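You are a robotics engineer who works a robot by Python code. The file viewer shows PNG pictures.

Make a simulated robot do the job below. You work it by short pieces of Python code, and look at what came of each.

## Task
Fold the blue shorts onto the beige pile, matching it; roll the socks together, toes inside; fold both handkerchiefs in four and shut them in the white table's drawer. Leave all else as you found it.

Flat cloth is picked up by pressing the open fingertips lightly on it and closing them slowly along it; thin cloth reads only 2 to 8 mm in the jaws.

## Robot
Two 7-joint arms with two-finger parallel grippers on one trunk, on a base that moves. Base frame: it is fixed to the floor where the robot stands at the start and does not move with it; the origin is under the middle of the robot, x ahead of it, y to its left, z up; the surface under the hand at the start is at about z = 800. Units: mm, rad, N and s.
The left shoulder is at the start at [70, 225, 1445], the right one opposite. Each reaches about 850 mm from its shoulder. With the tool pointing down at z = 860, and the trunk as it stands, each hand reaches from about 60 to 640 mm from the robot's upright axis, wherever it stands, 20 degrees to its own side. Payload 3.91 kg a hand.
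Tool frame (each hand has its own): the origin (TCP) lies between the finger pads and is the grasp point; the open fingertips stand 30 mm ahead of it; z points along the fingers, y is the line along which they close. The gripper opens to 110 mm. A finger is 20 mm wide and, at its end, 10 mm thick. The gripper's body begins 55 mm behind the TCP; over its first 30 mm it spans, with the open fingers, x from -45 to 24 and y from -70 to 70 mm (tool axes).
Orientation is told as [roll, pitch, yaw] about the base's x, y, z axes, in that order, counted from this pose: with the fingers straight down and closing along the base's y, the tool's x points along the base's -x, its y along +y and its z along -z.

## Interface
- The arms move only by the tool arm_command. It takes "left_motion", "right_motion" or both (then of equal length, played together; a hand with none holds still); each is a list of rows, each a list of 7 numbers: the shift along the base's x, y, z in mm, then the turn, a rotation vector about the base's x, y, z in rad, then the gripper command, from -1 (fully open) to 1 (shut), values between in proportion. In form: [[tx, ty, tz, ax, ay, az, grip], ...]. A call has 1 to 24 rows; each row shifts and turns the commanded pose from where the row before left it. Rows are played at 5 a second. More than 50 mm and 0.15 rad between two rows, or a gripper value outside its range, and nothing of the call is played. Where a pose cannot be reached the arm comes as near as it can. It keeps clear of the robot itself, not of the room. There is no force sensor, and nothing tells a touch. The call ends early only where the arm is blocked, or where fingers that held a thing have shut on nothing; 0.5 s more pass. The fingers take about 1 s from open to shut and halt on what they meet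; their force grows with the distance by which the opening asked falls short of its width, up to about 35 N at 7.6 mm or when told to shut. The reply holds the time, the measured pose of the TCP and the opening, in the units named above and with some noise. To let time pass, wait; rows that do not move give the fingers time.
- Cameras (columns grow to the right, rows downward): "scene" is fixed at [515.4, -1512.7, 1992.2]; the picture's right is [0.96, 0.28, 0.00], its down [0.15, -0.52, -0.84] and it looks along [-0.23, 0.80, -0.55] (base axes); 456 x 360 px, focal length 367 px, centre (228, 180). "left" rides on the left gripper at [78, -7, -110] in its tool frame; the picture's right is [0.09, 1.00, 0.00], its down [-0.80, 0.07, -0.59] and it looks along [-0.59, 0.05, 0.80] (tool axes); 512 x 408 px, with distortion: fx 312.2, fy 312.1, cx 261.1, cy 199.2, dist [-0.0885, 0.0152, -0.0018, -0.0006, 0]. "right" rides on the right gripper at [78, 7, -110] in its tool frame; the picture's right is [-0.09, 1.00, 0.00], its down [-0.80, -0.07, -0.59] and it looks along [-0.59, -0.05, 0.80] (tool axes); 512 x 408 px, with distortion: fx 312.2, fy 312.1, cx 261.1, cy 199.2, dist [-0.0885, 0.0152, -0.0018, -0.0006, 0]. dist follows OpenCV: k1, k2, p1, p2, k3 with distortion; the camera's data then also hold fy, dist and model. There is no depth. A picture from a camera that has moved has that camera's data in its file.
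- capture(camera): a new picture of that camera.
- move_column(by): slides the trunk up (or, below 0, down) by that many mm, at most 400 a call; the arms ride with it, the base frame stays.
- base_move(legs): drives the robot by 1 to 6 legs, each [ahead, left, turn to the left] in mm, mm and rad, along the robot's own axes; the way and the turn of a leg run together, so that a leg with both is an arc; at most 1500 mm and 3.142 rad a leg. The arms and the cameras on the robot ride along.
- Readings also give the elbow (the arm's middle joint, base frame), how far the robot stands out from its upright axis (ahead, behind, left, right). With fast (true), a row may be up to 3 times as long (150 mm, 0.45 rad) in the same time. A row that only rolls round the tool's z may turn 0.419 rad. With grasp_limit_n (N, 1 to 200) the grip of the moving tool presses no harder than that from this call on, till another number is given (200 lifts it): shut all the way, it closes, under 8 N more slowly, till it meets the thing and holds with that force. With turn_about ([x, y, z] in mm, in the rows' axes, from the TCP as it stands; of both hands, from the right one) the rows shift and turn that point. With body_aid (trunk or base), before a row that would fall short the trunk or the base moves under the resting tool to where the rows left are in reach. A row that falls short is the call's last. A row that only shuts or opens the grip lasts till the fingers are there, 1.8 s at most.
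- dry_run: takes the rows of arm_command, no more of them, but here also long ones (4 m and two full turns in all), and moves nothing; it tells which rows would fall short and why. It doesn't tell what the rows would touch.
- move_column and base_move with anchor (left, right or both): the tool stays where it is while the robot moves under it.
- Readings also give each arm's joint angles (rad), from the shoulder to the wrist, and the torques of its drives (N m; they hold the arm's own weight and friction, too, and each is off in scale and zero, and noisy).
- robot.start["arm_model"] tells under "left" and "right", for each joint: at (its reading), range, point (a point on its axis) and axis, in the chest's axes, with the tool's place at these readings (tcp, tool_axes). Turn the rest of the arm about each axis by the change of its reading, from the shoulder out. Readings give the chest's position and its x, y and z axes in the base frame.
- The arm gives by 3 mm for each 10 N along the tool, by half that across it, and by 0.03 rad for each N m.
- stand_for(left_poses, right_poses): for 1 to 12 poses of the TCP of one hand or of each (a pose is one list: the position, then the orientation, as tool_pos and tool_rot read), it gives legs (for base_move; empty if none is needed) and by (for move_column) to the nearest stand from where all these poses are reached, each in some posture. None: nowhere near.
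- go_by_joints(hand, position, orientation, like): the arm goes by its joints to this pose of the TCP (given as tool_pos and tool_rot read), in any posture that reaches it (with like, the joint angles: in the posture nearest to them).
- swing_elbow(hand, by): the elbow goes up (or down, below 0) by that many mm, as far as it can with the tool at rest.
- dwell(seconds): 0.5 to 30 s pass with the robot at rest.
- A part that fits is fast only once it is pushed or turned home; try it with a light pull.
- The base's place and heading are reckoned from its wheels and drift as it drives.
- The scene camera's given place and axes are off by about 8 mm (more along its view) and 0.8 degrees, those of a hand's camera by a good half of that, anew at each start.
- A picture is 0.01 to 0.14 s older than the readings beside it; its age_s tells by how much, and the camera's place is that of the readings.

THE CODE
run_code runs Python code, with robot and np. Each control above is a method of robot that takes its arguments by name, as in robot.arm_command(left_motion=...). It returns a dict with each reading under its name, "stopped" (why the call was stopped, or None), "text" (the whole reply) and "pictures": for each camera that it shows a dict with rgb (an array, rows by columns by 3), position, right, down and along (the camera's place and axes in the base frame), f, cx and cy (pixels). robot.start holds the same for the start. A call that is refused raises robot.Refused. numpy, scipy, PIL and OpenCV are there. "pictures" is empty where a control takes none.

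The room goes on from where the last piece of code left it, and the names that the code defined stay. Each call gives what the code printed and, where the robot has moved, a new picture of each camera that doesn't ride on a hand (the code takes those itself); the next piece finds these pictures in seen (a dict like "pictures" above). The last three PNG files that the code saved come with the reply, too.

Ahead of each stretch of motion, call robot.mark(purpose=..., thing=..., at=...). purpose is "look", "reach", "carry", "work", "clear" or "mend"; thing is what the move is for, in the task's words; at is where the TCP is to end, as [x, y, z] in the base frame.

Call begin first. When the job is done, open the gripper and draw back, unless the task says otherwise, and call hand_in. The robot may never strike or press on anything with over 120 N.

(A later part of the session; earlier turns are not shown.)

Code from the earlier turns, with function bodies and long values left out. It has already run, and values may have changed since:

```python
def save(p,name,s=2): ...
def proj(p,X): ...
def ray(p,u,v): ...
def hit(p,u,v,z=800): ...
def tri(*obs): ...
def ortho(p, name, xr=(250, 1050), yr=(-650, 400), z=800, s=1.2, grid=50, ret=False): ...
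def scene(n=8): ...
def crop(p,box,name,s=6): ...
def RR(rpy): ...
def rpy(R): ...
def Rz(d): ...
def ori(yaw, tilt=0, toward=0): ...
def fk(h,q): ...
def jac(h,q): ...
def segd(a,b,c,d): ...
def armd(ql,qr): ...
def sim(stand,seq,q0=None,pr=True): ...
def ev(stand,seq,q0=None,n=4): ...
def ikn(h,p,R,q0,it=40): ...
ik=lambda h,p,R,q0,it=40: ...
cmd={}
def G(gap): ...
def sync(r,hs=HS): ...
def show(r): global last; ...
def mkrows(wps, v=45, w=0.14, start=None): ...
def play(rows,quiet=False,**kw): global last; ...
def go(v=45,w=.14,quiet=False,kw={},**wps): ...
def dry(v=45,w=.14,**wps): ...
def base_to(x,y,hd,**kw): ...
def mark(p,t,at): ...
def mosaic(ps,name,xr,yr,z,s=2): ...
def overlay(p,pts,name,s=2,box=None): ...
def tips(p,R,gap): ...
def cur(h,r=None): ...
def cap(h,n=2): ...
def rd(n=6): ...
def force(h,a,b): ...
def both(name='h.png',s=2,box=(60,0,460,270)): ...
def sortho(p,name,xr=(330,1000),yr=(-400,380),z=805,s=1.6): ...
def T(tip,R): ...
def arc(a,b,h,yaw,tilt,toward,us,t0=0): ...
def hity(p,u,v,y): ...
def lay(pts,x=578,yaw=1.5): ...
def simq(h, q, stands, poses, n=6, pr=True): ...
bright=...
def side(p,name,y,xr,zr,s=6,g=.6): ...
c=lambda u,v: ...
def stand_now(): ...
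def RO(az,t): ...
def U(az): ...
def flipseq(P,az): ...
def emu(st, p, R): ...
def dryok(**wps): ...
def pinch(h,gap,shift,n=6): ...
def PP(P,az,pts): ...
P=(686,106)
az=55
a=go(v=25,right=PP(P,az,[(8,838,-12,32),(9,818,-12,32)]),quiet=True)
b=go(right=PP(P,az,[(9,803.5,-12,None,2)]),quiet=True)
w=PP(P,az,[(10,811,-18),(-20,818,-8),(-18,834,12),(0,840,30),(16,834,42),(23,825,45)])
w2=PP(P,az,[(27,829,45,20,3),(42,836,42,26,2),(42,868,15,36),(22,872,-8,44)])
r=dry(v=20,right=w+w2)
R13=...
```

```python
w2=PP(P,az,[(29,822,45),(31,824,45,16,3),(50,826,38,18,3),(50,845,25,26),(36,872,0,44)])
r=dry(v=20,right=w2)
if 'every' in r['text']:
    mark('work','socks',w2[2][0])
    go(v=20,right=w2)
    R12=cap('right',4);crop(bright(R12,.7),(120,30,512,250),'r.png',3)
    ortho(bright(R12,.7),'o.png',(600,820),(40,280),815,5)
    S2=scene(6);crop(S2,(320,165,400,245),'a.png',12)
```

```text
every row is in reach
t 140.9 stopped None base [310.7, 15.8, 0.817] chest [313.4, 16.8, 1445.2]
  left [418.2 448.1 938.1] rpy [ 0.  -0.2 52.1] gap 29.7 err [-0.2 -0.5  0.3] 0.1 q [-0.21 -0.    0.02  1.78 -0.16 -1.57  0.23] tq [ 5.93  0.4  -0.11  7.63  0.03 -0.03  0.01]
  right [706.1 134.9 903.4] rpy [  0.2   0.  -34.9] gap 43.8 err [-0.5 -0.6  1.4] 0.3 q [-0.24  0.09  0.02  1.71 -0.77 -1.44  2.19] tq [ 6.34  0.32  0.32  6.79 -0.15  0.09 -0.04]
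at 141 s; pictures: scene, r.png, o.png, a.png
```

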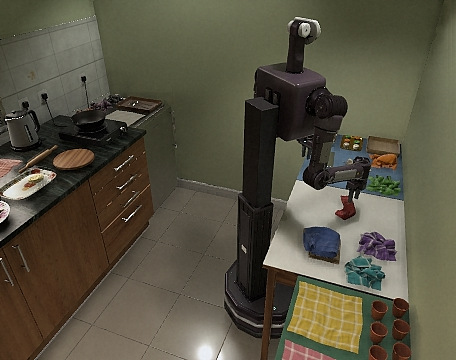

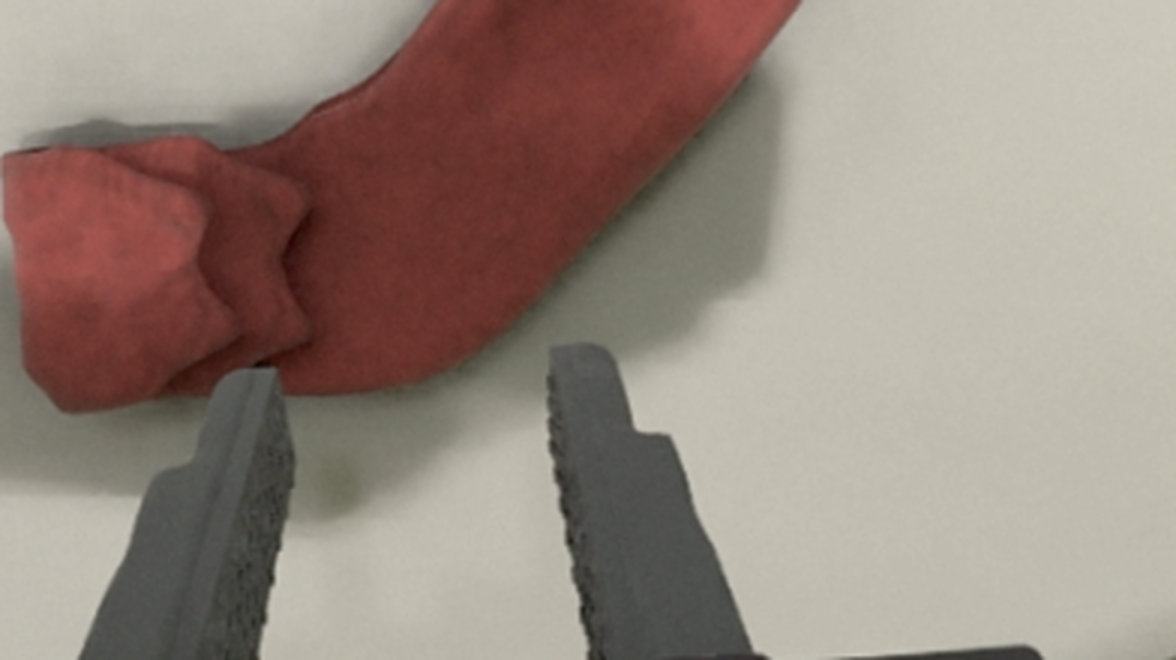

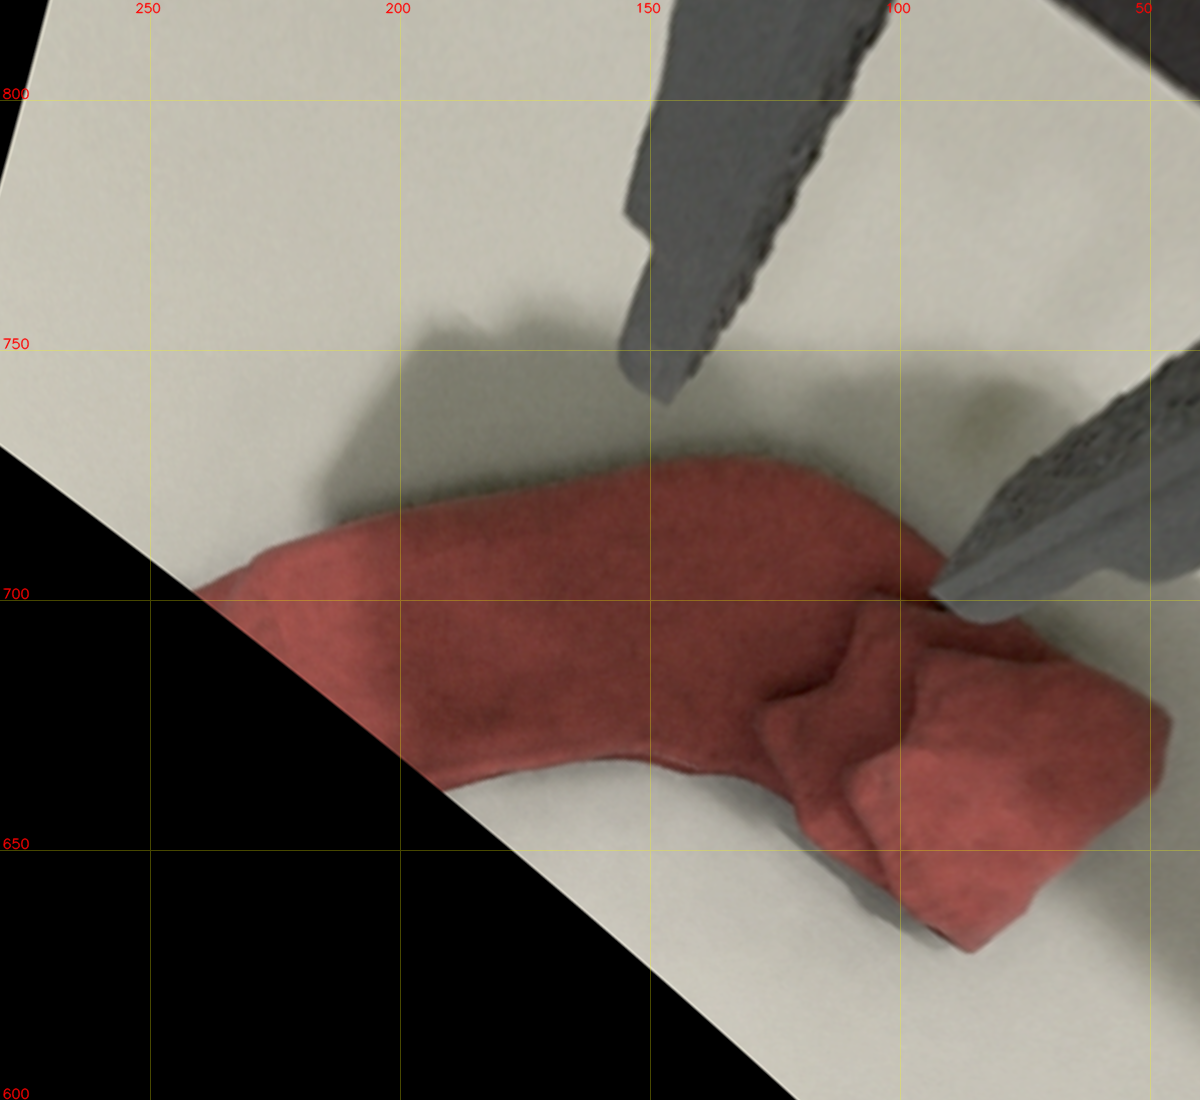

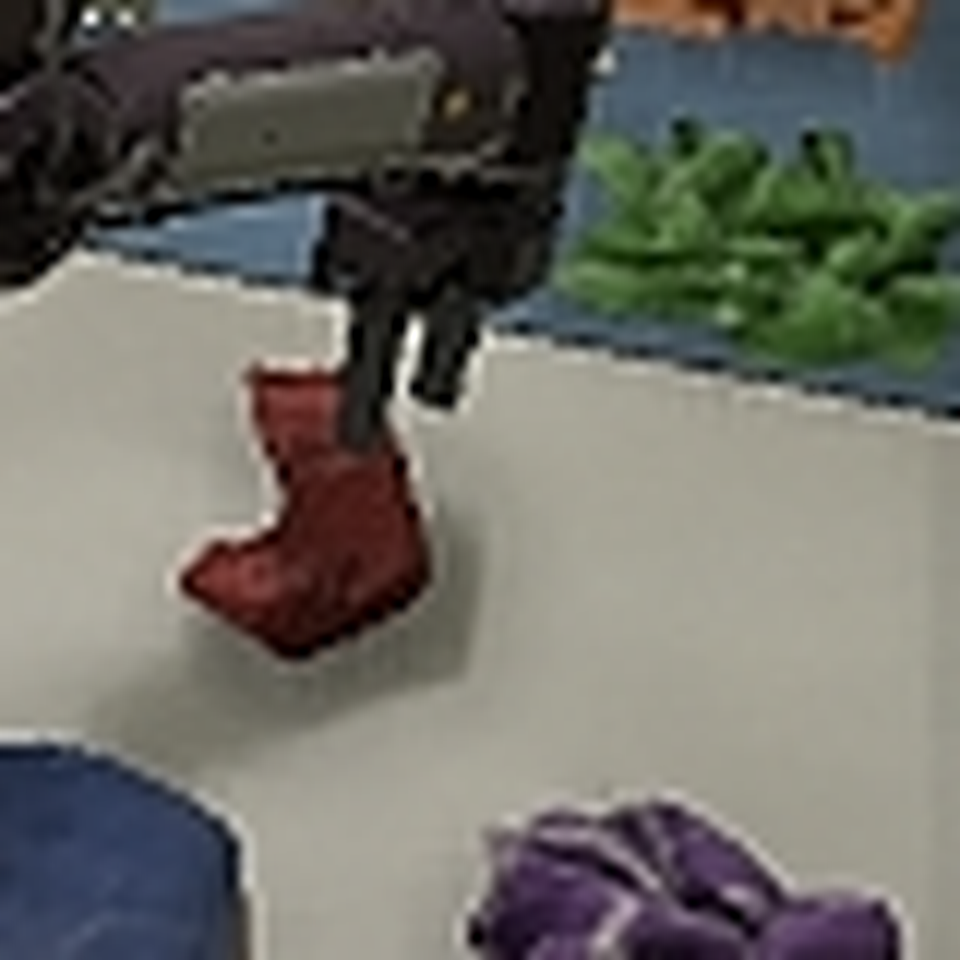

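```python
P=(652,66);az=50
def PA(pts):
    return [(T(q[0],RO(q[1],q[2])),RO(q[1],q[2]),None if len(q)<4 or q[3] is None else G(q[3]))+tuple(q[4:]) for q in pts]
def Q(P,az,s,z): return np.array([P[0],P[1],z])+U(az)*s
C=Q(P,51,58,0)
flip=PA([(Q(P,az,20,822),52,-8),(Q(P,az,32,843),57,12),(Q(C,64,0,849),64,28),(Q(C,76,20,840),73,40),(Q(C,76,33,824),77,45)])
rel=PA([(Q(C,76,35,826),77,45,16,3),(Q(C,76,52,828),77,38,18,3),(Q(C,76,50,848),80,22,28),(Q(C,76,15,872),80,0,44)])
pre=PP(P,az,[(14,845,-8,34),(10,818,-12,34)])
r=dry(v=30,w=.15,right=pre+PP(P,az,[(20,804,-22)])+flip+rel)
mark('mend','socks',pre[-1][0])
a=go(v=25,right=pre,quiet=True)
R13=cap('right',3);crop(bright(R13,.7),(120,30,512,250),'a.png',3)
```

```text
every row is in reach
at 142 s; pictures: scene, a.png
```

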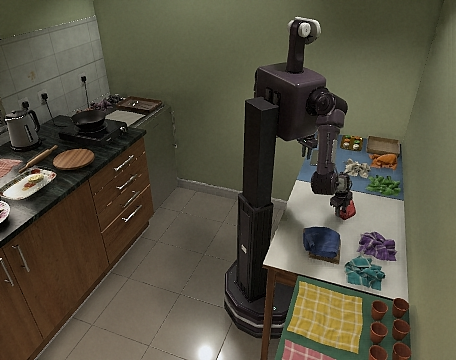

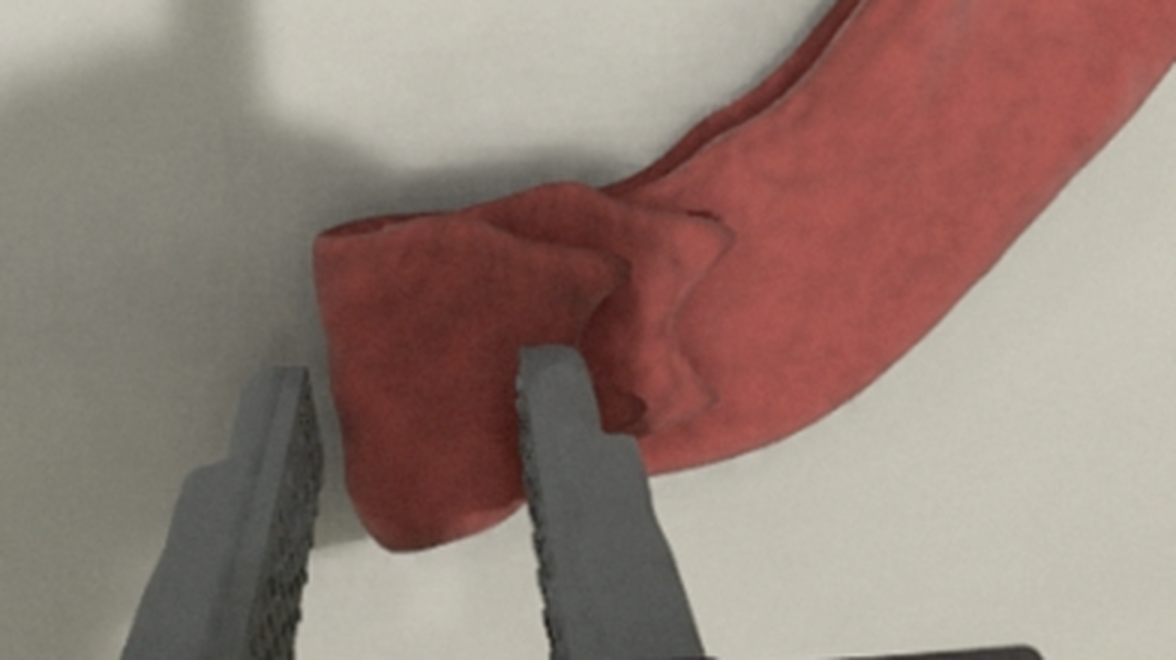

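```python
mark('work','socks',flip[-1][0])
b=go(right=PP(P,az,[(9,803.5,-12,32,2),(9.5,803.5,-12,27),(16,803.3,-18,14,4),(20,803.3,-22,0,2),(20,803.6,-22,0,3)]))
if b['right_finger_gap']>4:
    go(v=20,right=flip)
    R13=cap('right',3);crop(bright(R13,.7),(120,30,420,250),'r.png',3)
    S2=scene(6);crop(S2,(320,165,400,245),'a.png',12)
```

```text
t 145.7 stopped None base [310.7, 15.8, 0.817] chest [312.8, 16.3, 1445.6]
  left [418.1 448.3 938. ] rpy [ 0.  -0.2 52.1] gap 29.7 err [-0.3 -0.3  0.2] 0.1 q [-0.21 -0.    0.02  1.78 -0.16 -1.57  0.23] tq [ 5.14  0.01  0.01  8.07 -0.01 -0.08 -0.01]
  right [657.2  72.6 833.9] rpy [ 21.9   0.  -40. ] gap 6.6 err [-0.4 -0.1  2.5] 0.1 q [-0.53  0.56 -0.48  1.75  0.09 -0.71  2.17] tq [ 0.53  2.78  0.69  5.29  0.22  0.21 -0.04]
t 148.8 stopped None base [310.7, 15.8, 0.817] chest [314.1, 18.5, 1445.6]
  left [417.7 448.3 938. ] rpy [ 0.  -0.2 52.1] gap 29.7 err [-0.7 -0.3  0.2] 0.1 q [-0.22 -0.    0.02  1.79 -0.16 -1.57  0.23] tq [ 5.72 -0.48  0.06  7.65 -0.02 -0.05  0.  ]
  right [701.6 163.6 844.7] rpy [-44.7  -0.2 -13.1] gap 4.6 err [ 0.3 -0.2 -0.5] 0.4 q [ 0.5  -0.04 -0.26  0.48 -0.71 -1.77  2.  ] tq [14.48 -1.89 -0.01  5.5  -0.31 -0.6  -0.1 ]
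at 149 s; pictures: scene, r.png, a.png
```

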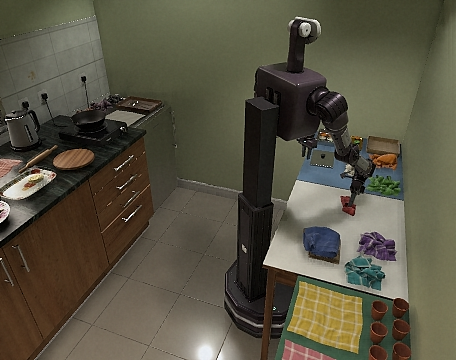

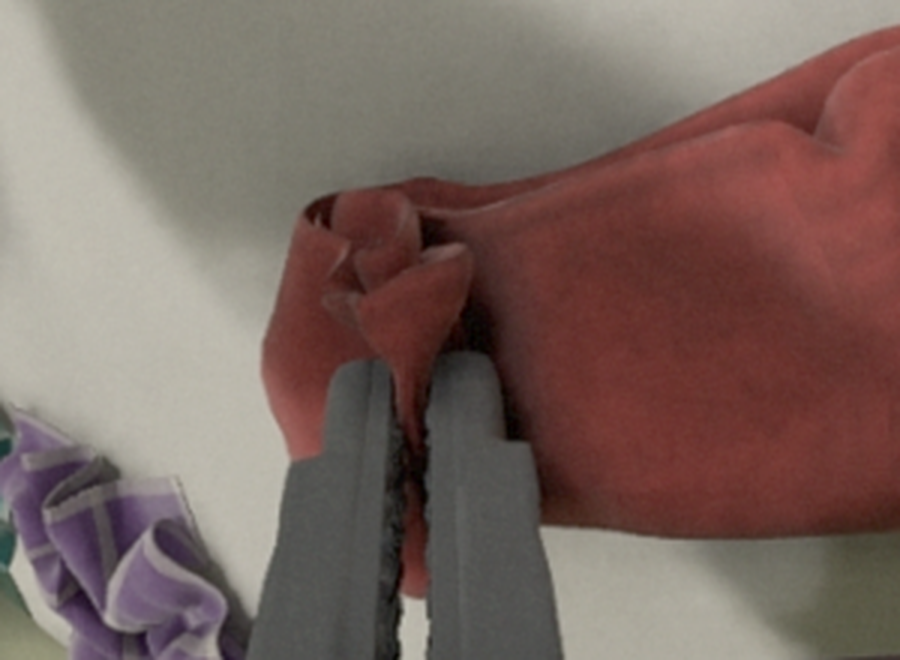

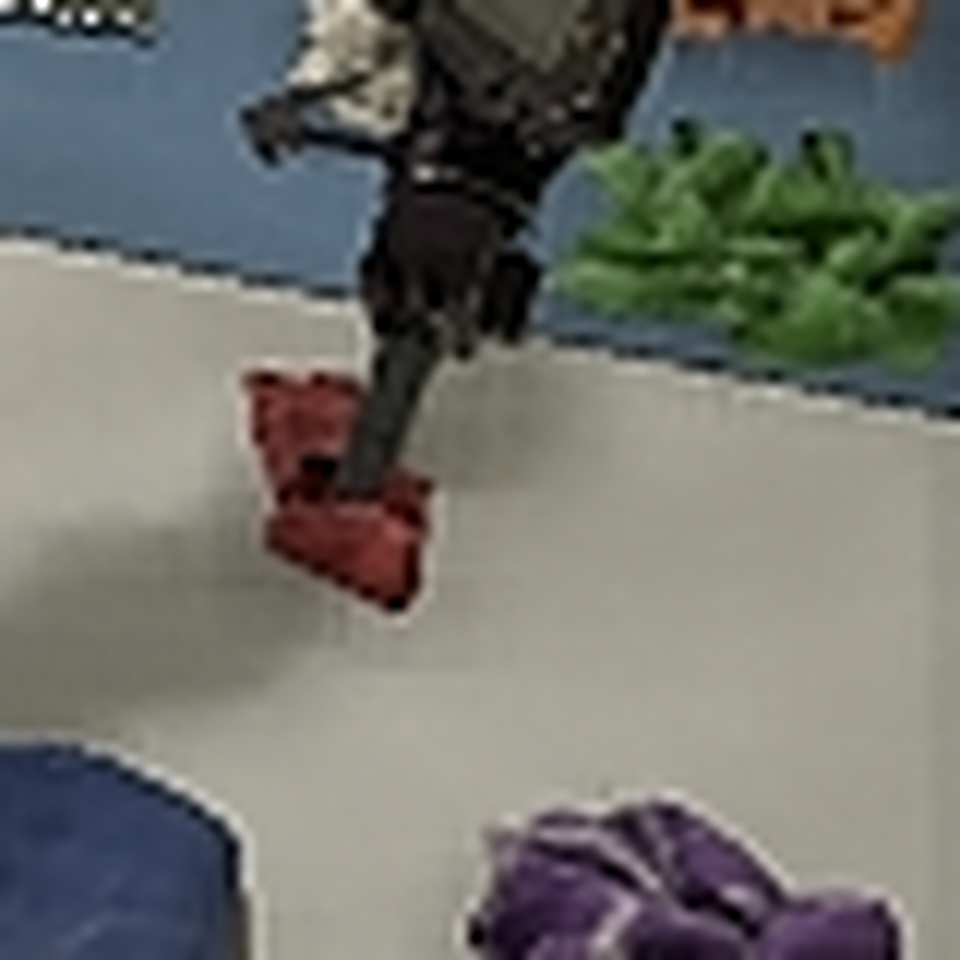

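```python
mark('work','socks',rel[1][0])
go(v=20,right=rel)
R12=cap('right',4);crop(bright(R12,.7),(120,30,512,250),'r.png',3)
ortho(bright(R12,.7),'o.png',(600,820),(40,280),820,5)
S2=scene(6);crop(S2,(320,165,400,245),'a.png',12)
```

```text
t 152.0 stopped None base [310.7, 15.8, 0.817] chest [313.9, 18.0, 1445.4]
  left [418.5 448.9 937.7] rpy [ 0.  -0.1 52.1] gap 29.7 err [ 0.1  0.3 -0.1] 0.0 q [-0.21 -0.    0.02  1.78 -0.16 -1.57  0.23] tq [ 5.11  0.43 -0.2   7.99  0.02  0.   -0.01]
  right [691.6 125.4 902.7] rpy [ 0.   0.1 -9.9] gap 43.8 err [-0.5 -0.2  0.7] 0.1 q [-0.2   0.2  -0.04  1.7  -1.14 -1.36  2.2 ] tq [ 6.46  1.46  1.25  6.42 -0.14 -0.08 -0.07]
at 152 s; pictures: scene, r.png, o.png, a.png
```

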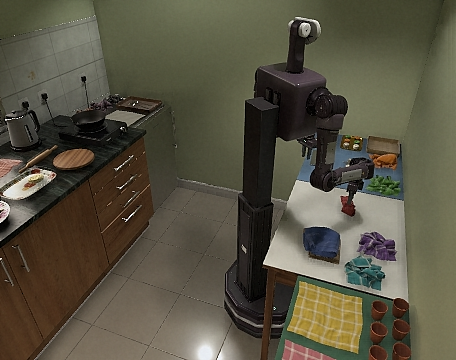

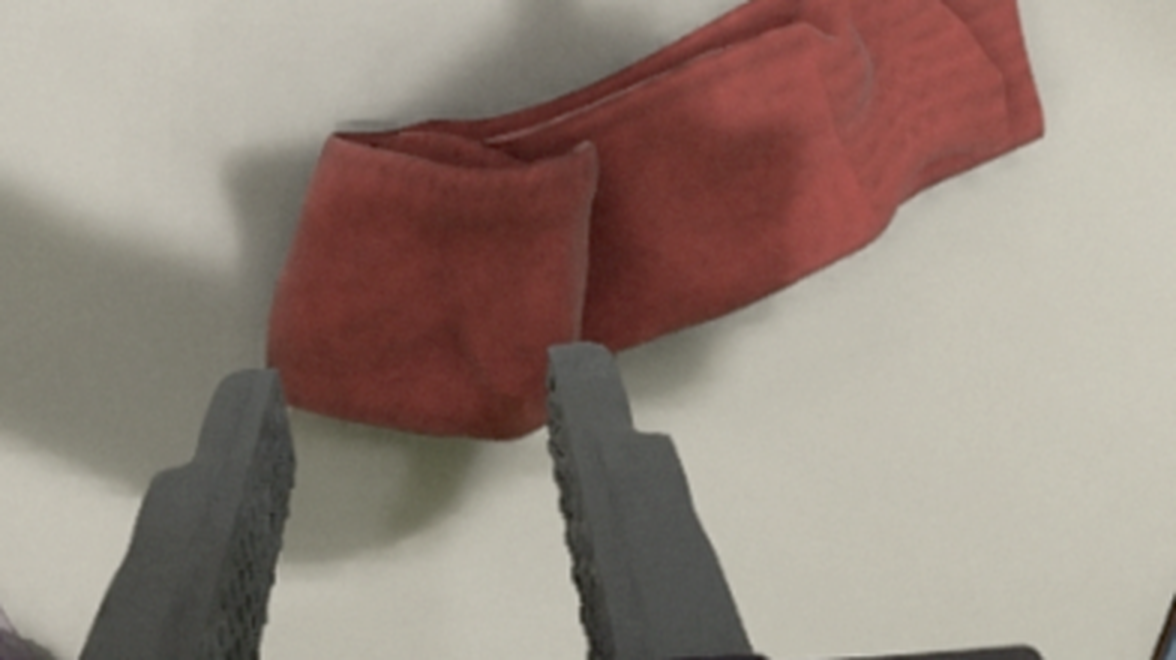

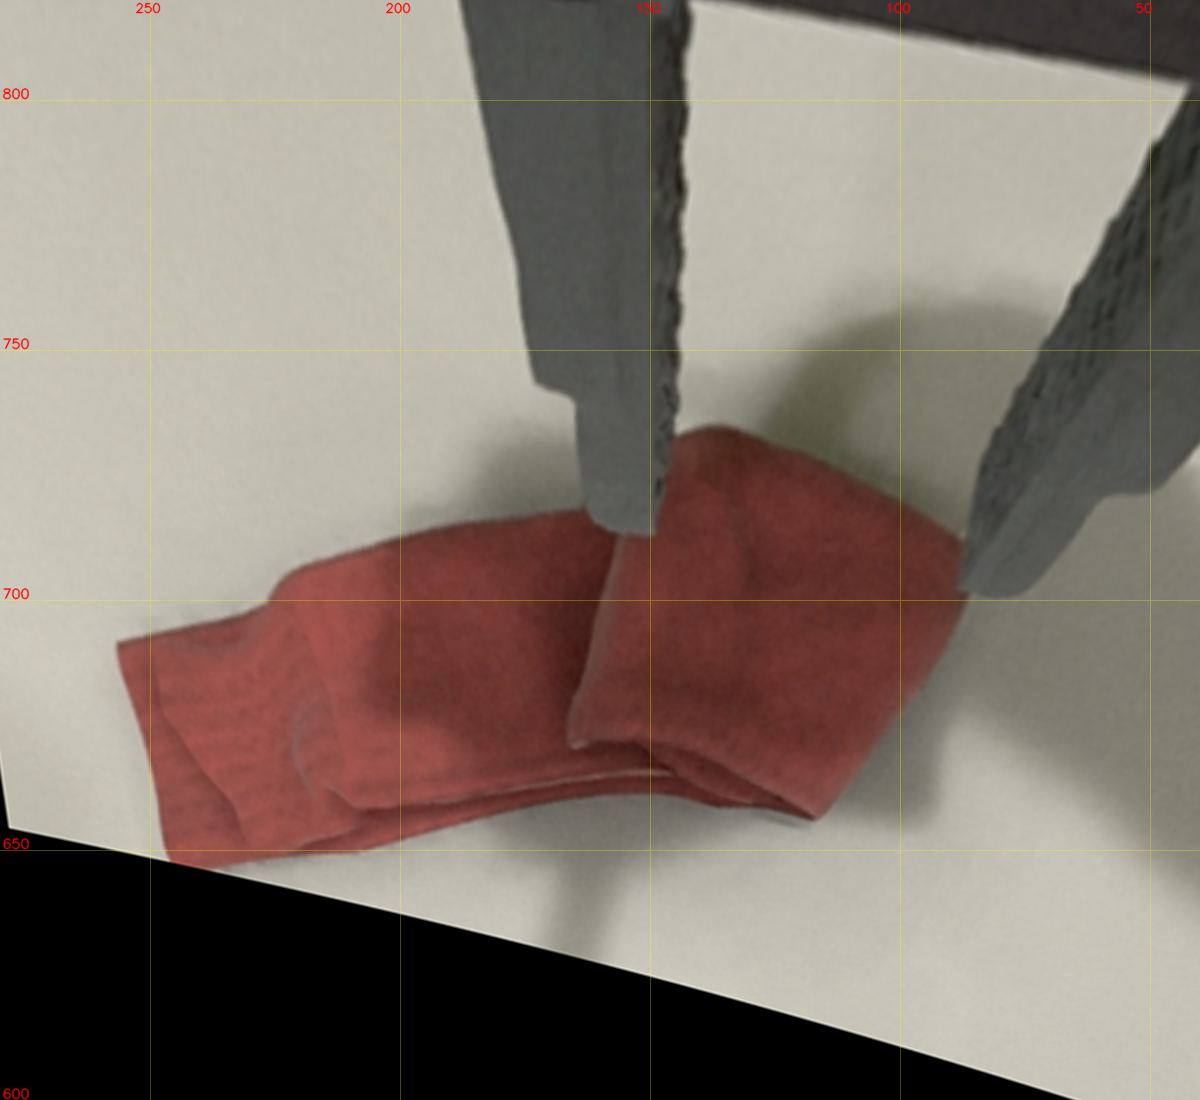

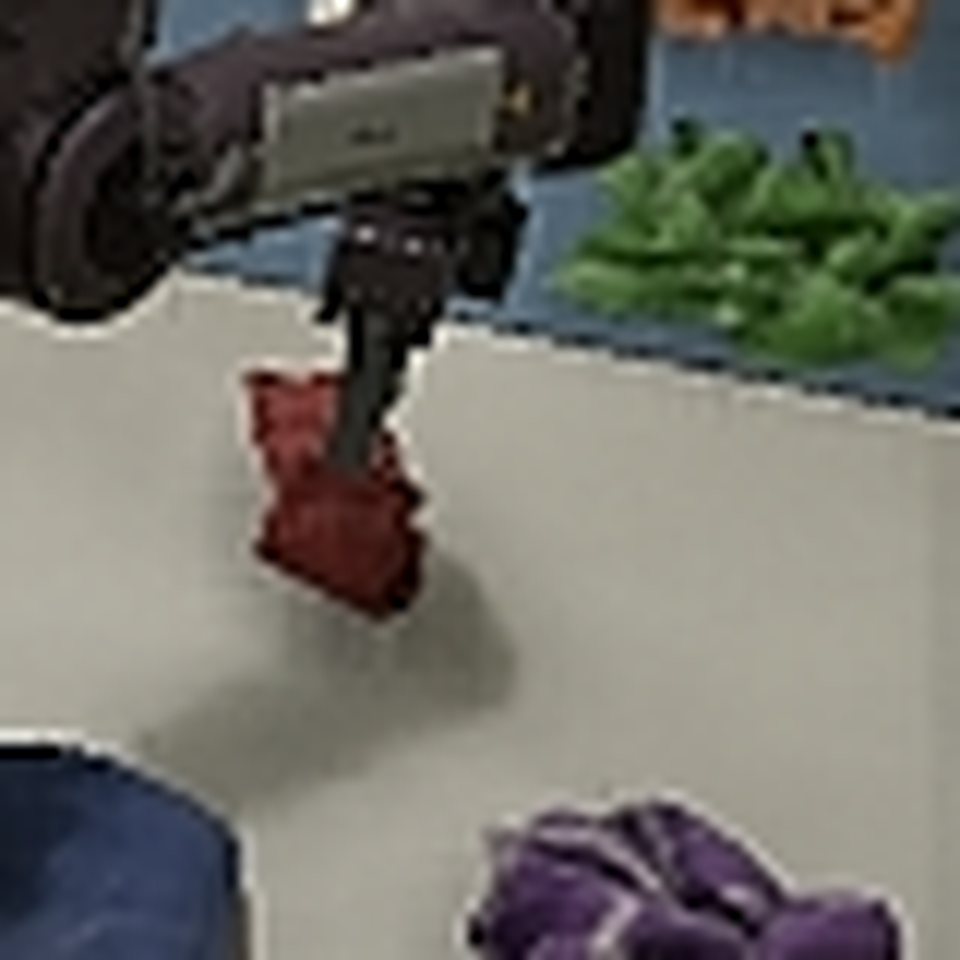

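```python
P=(684,102);az=67
pre=PP(P,az,[(14,850,-8,40),(13,826,-14,40)])
pin=PP(P,az,[(13,805,-14,38,2),(13.5,805,-14,33),(22,805,-19,17,4),(27,805,-23,0,2),(27,805.3,-23,0,3)])
for back in (0,25,45,65):
    D=-U(100)*back
    C=np.array([695,158,0.])+D;P2=np.array([*P,0])+D
    flip=PA([(Q(P,az,27,812)+D*.3,67,-18),(Q(P2,az,27,822),68,-8),(Q(P2,az,36,845),75,12),(Q(C,86,0,853),86,28),(Q(C,101,18,845),96,40),(Q(C,101,30,831),101,45)])
    rel=PA([(Q(C,101,32,833),101,45,20,3),(Q(C,101,50,836),101,38,22,3),(Q(C,101,50,856),101,22,30),(Q(C,101,15,878),101,0,48)])
    tx=dryok(right=[w[:3] for w in pre+pin[-1:]+flip+rel]);print(back,tx)
    if 'every' in tx:break
```

```text
0 every row is in reach
at 152 s; pictures: scene
```

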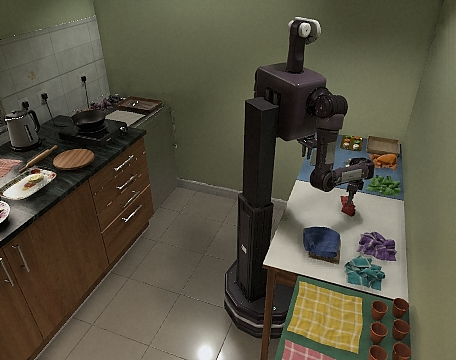

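```python
mark('work','socks',flip[-1][0])
a=go(v=25,right=pre,quiet=True)
b=go(right=pin[:1],quiet=True);print(b['right_tool_pos'],cmd['right'][0],force('right',a,b))
R13=cap('right',3);crop(bright(R13,.7),(120,30,512,250),'a.png',3)
b=go(right=pin[1:])
R13=cap('right',3);crop(bright(R13,.7),(120,30,512,250),'r.png',3)
```

```text
[686.8, 106.6, 836.4] [686.24 107.29 834.11] [  5.44   1.99 -11.38]
t 156.5 stopped None base [310.7, 15.8, 0.817] chest [313.1, 16.4, 1445.1]
  left [418.2 448.2 938. ] rpy [ 0.  -0.2 52.1] gap 29.7 err [-0.2 -0.4  0.2] 0.1 q [-0.21 -0.    0.02  1.78 -0.16 -1.57  0.23] tq [ 5.2   0.11 -0.09  8.03 -0.01 -0.06 -0.02]
  right [689.6 114.9 835.1] rpy [ 22.8  -0.1 -23. ] gap 8.6 err [-0.4 -1.2  2.2] 0.2 q [-0.39  0.54 -0.41  1.67 -0.22 -0.67  2.05] tq [2.07 3.68 1.63 4.88 0.22 0.34 0.  ]
at 157 s; pictures: scene, a.png, r.png
```

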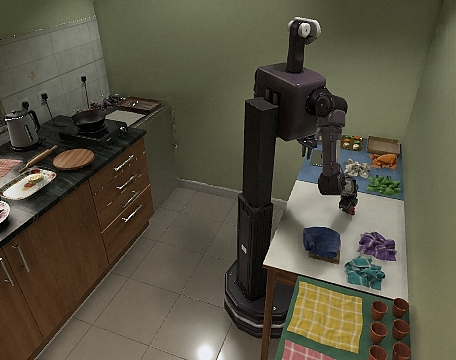

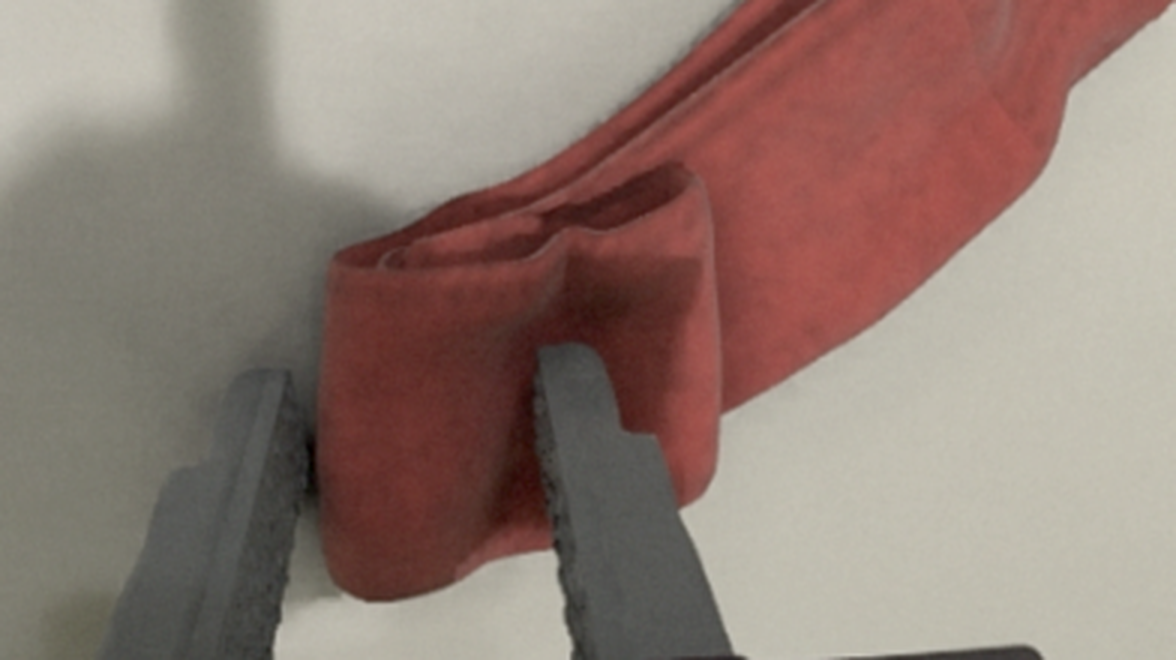

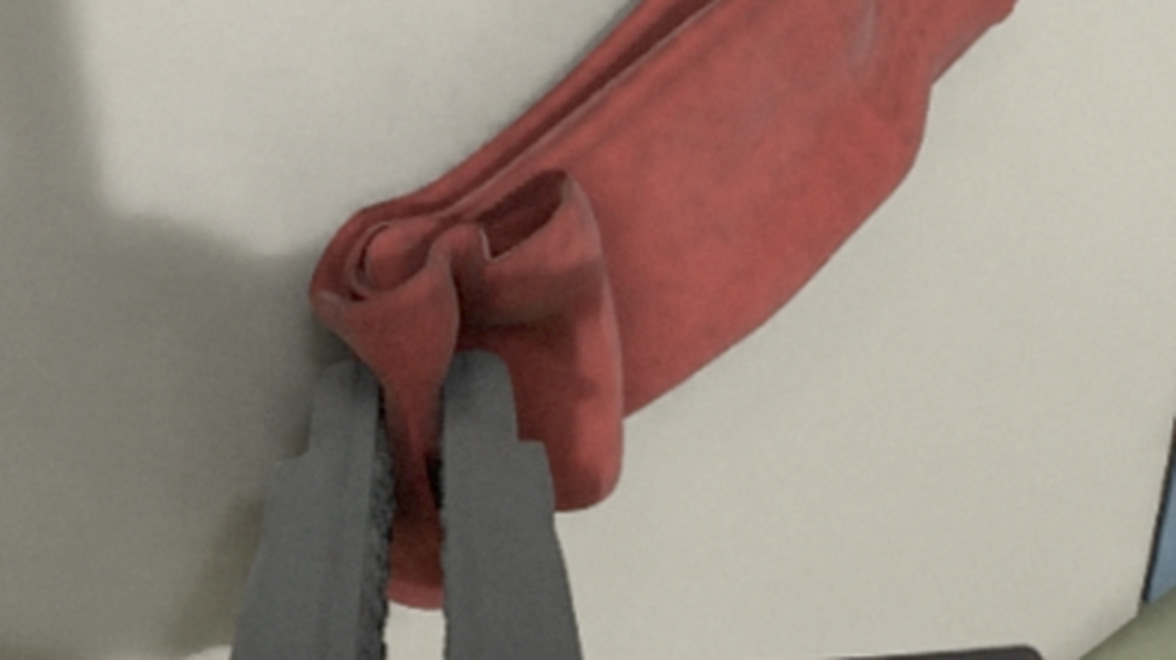

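```python
go(v=20,right=flip[1:])
R13=cap('right',3);crop(bright(R13,.7),(120,30,512,250),'r.png',3)
S2=scene(6);crop(S2,(320,165,400,245),'a.png',12)
```

```text
t 159.5 stopped None base [310.7, 15.8, 0.817] chest [314.2, 19.1, 1445.2]
  left [417.7 448.7 937.8] rpy [ 0.  -0.1 52.1] gap 29.7 err [-0.7  0.1  0. ] 0.0 q [-0.22 -0.    0.02  1.79 -0.16 -1.57  0.23] tq [ 5.63 -0.38  0.06  7.87 -0.02 -0.07 -0.01]
  right [685.6 209.6 852.2] rpy [-44.9   0.   10.7] gap 8.4 err [ 0.4  1.3 -0. ] 0.3 q [ 0.6  -0.13 -0.61  0.37 -0.71 -1.7   1.86] tq [14.35 -3.09  0.4   4.94 -0.41 -0.87 -0.04]
at 160 s; pictures: scene, r.png, a.png
```

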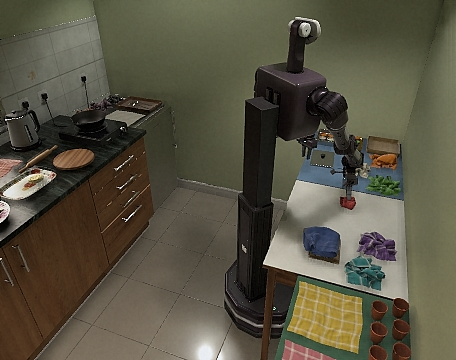

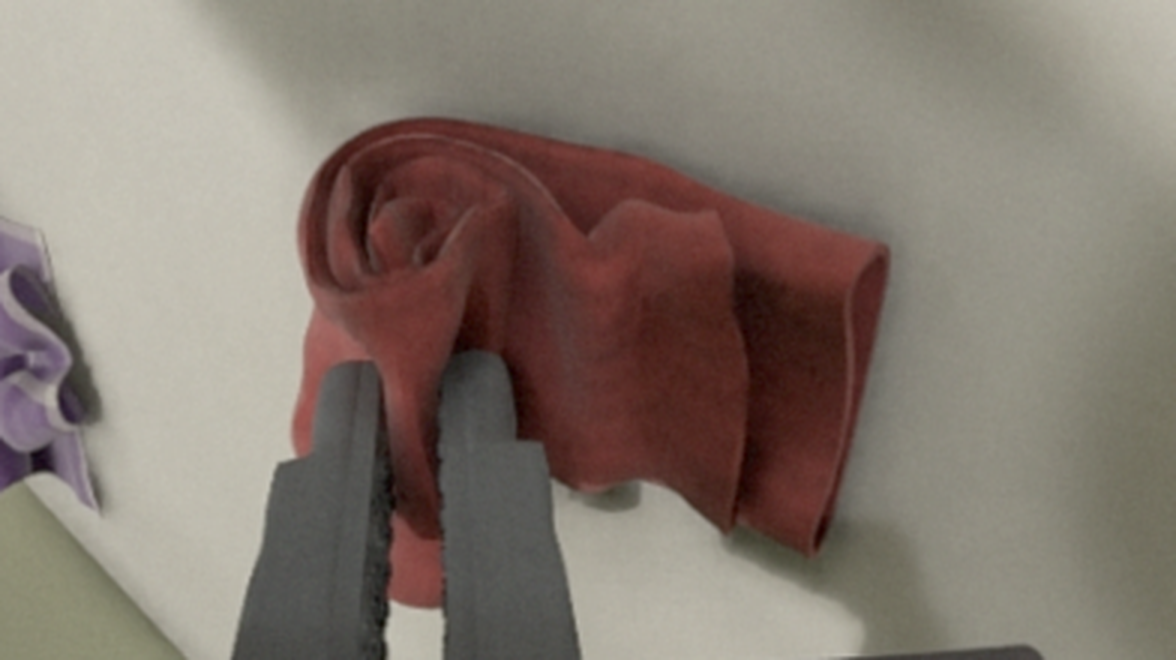

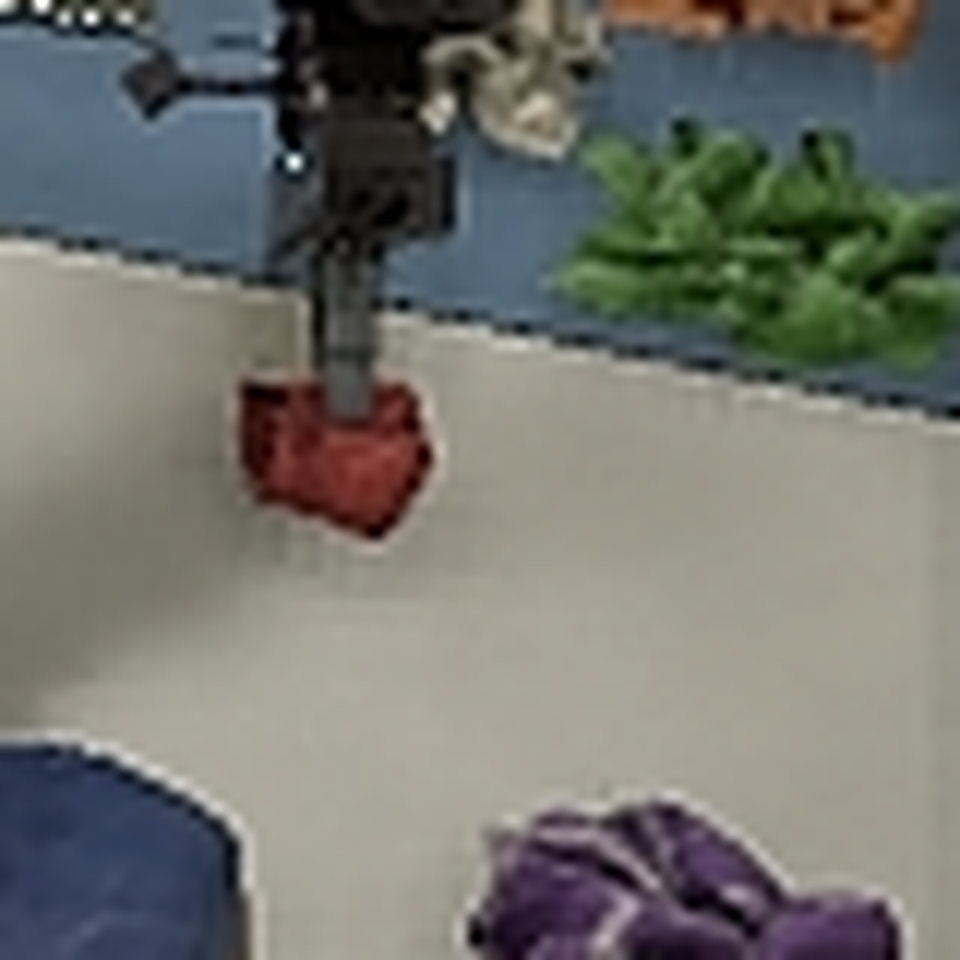

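```python
rel=PA([(Q(C,101,38,827),101,45),(Q(C,101,40,829),101,45,20,3),(Q(C,101,58,833),101,36,22,3),(Q(C,101,55,856),101,20,32),(Q(C,101,15,878),101,0,52)])
r=dry(v=20,right=rel)
if 'every' in r['text']:
    mark('work','socks',rel[2][0])
    go(v=20,right=rel)
    R12=cap('right',4);crop(bright(R12,.7),(120,30,512,250),'r.png',3)
    ortho(bright(R12,.7),'o.png',(600,820),(80,300),820,5)
    S2=scene(6);crop(S2,(320,165,400,245),'a.png',12)
```

```text
every row is in reach
t 164.0 stopped None base [310.7, 15.8, 0.817] chest [313.8, 17.8, 1445.3]
  left [418.1 448.5 937.8] rpy [ 0.  -0.1 52.1] gap 29.7 err [-0.3 -0.1  0. ] 0.0 q [-0.21 -0.    0.02  1.79 -0.16 -1.57  0.23] tq [ 5.91 -0.06 -0.02  7.56  0.03 -0.1  -0.02]
  right [691.7 171.9 907.4] rpy [-0.1  0.2 11. ] gap 52.4 err [-0.4 -0.8 -0.6] 0.3 q [-0.06  0.16 -0.12  1.59 -1.19 -1.41  1.93] tq [ 8.63  1.07  0.92  6.5  -0.02 -0.03 -0.03]
at 164 s; pictures: scene, r.png, o.png, a.png
```

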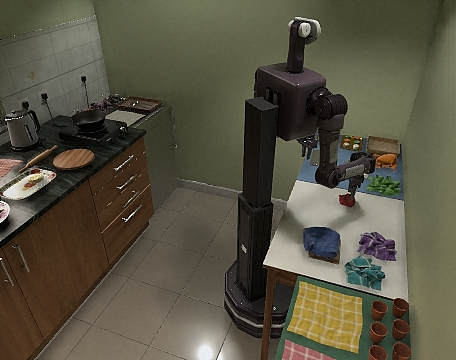

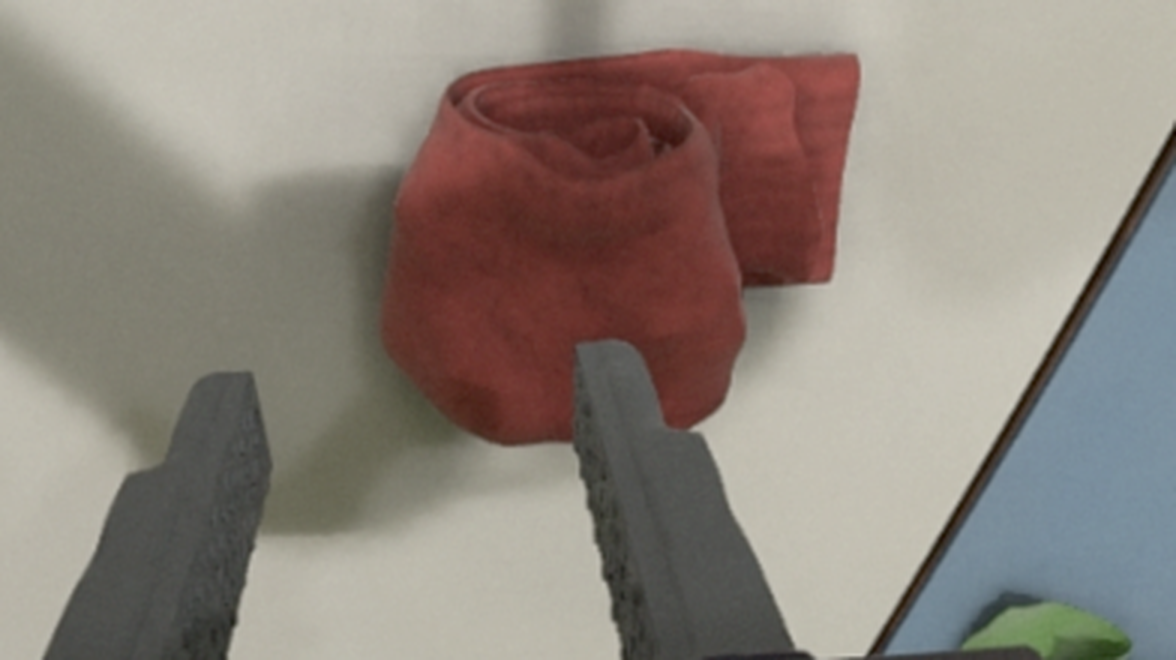

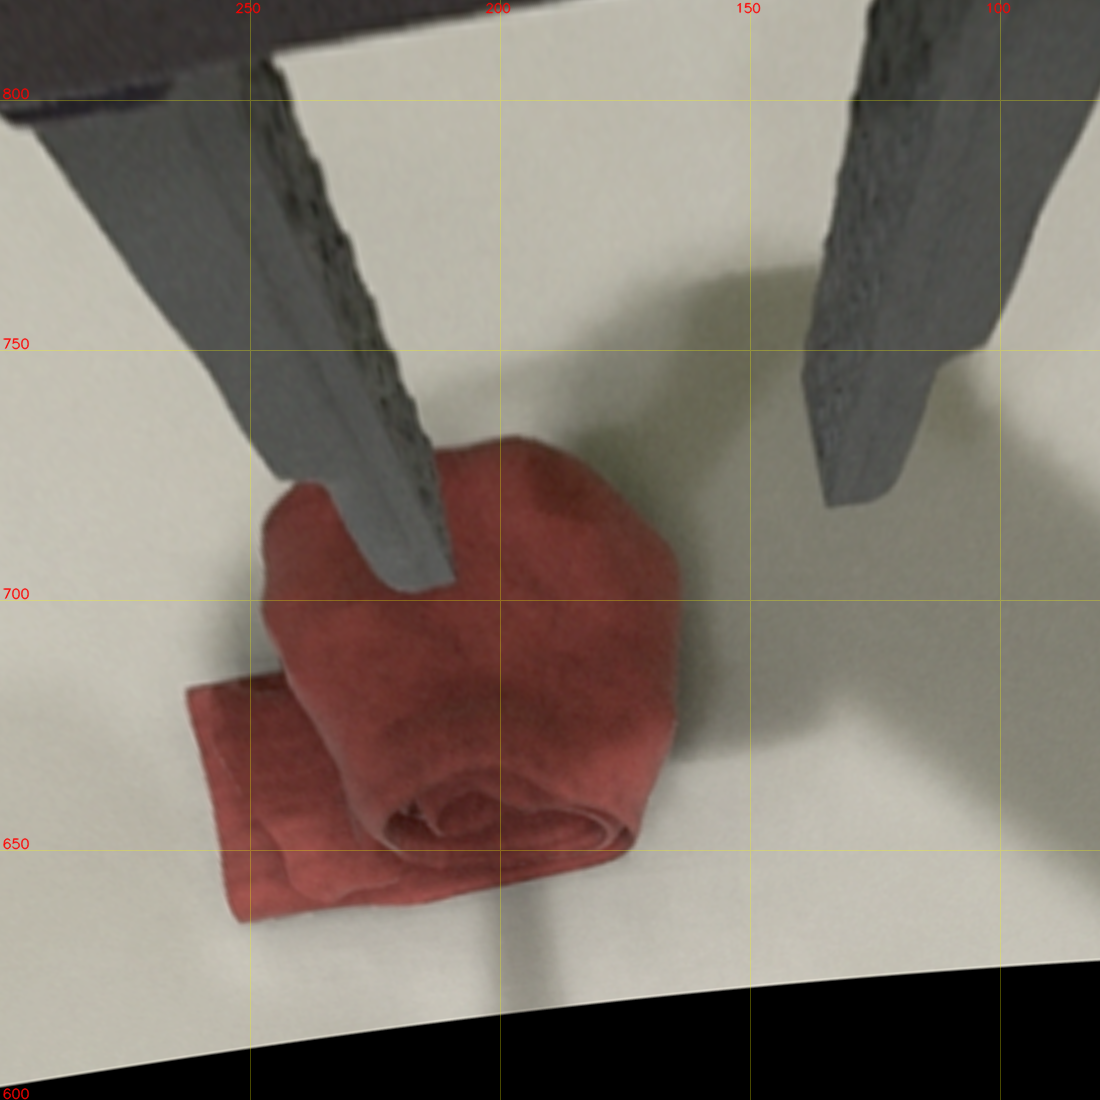

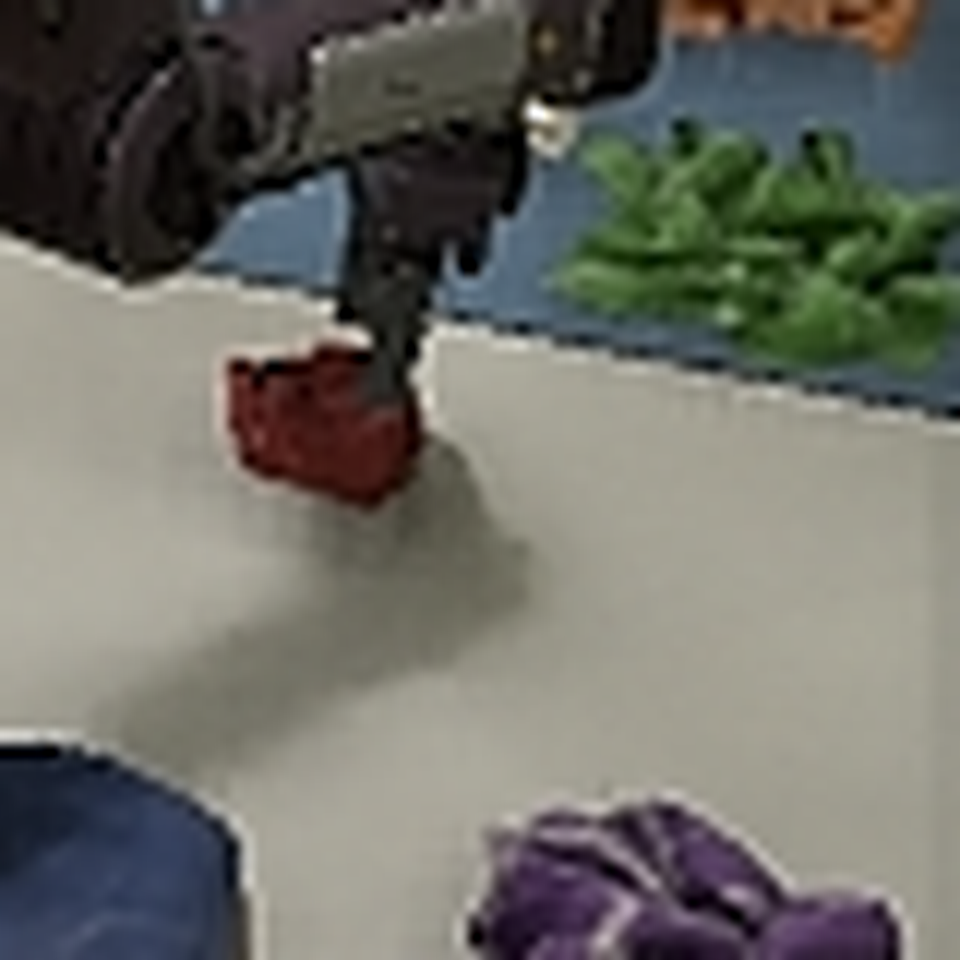

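```python
P=(687,178);az=101
w=PP(P,az,[(-4,855,-5,4,4),(0,828,-5,4,2),(30,829,0),(62,826,5)])
w2=PP(P,az,[(64,850,5,10,2),(30,880,0,52,3)])
r=dry(v=15,right=w+w2)
if 'every' in r['text']:
    mark('work','socks',w[-1][0])
    go(v=15,right=w,quiet=True)
    R13=cap('right',3);crop(bright(R13,.7),(120,30,512,250),'b.png',3)
    go(v=20,right=w2)
    R12=cap('right',4);crop(bright(R12,.7),(120,30,512,250),'r.png',3)
    S2=scene(6);crop(S2,(320,165,400,245),'a.png',12)
```

```text
every row is in reach
t 168.4 stopped None base [310.7, 15.8, 0.817] chest [313.5, 17.8, 1445.1]
  left [417.9 448.5 937.9] rpy [ 0.  -0.2 52.1] gap 29.7 err [-0.5 -0.1  0.1] 0.1 q [-0.21 -0.    0.02  1.79 -0.16 -1.57  0.23] tq [ 5.93  0.28 -0.08  7.6   0.02 -0.08 -0.02]
  right [679.8 206.4 910.5] rpy [-0.1  0.  11. ] gap 52.6 err [-1.5 -1.   0.5] 0.1 q [-0.02  0.11 -0.17  1.55 -1.05 -1.46  1.84] tq [ 9.3  -0.46  0.21  6.62  0.07  0.05 -0.05]
at 168 s; pictures: scene, b.png, r.png, a.png
```

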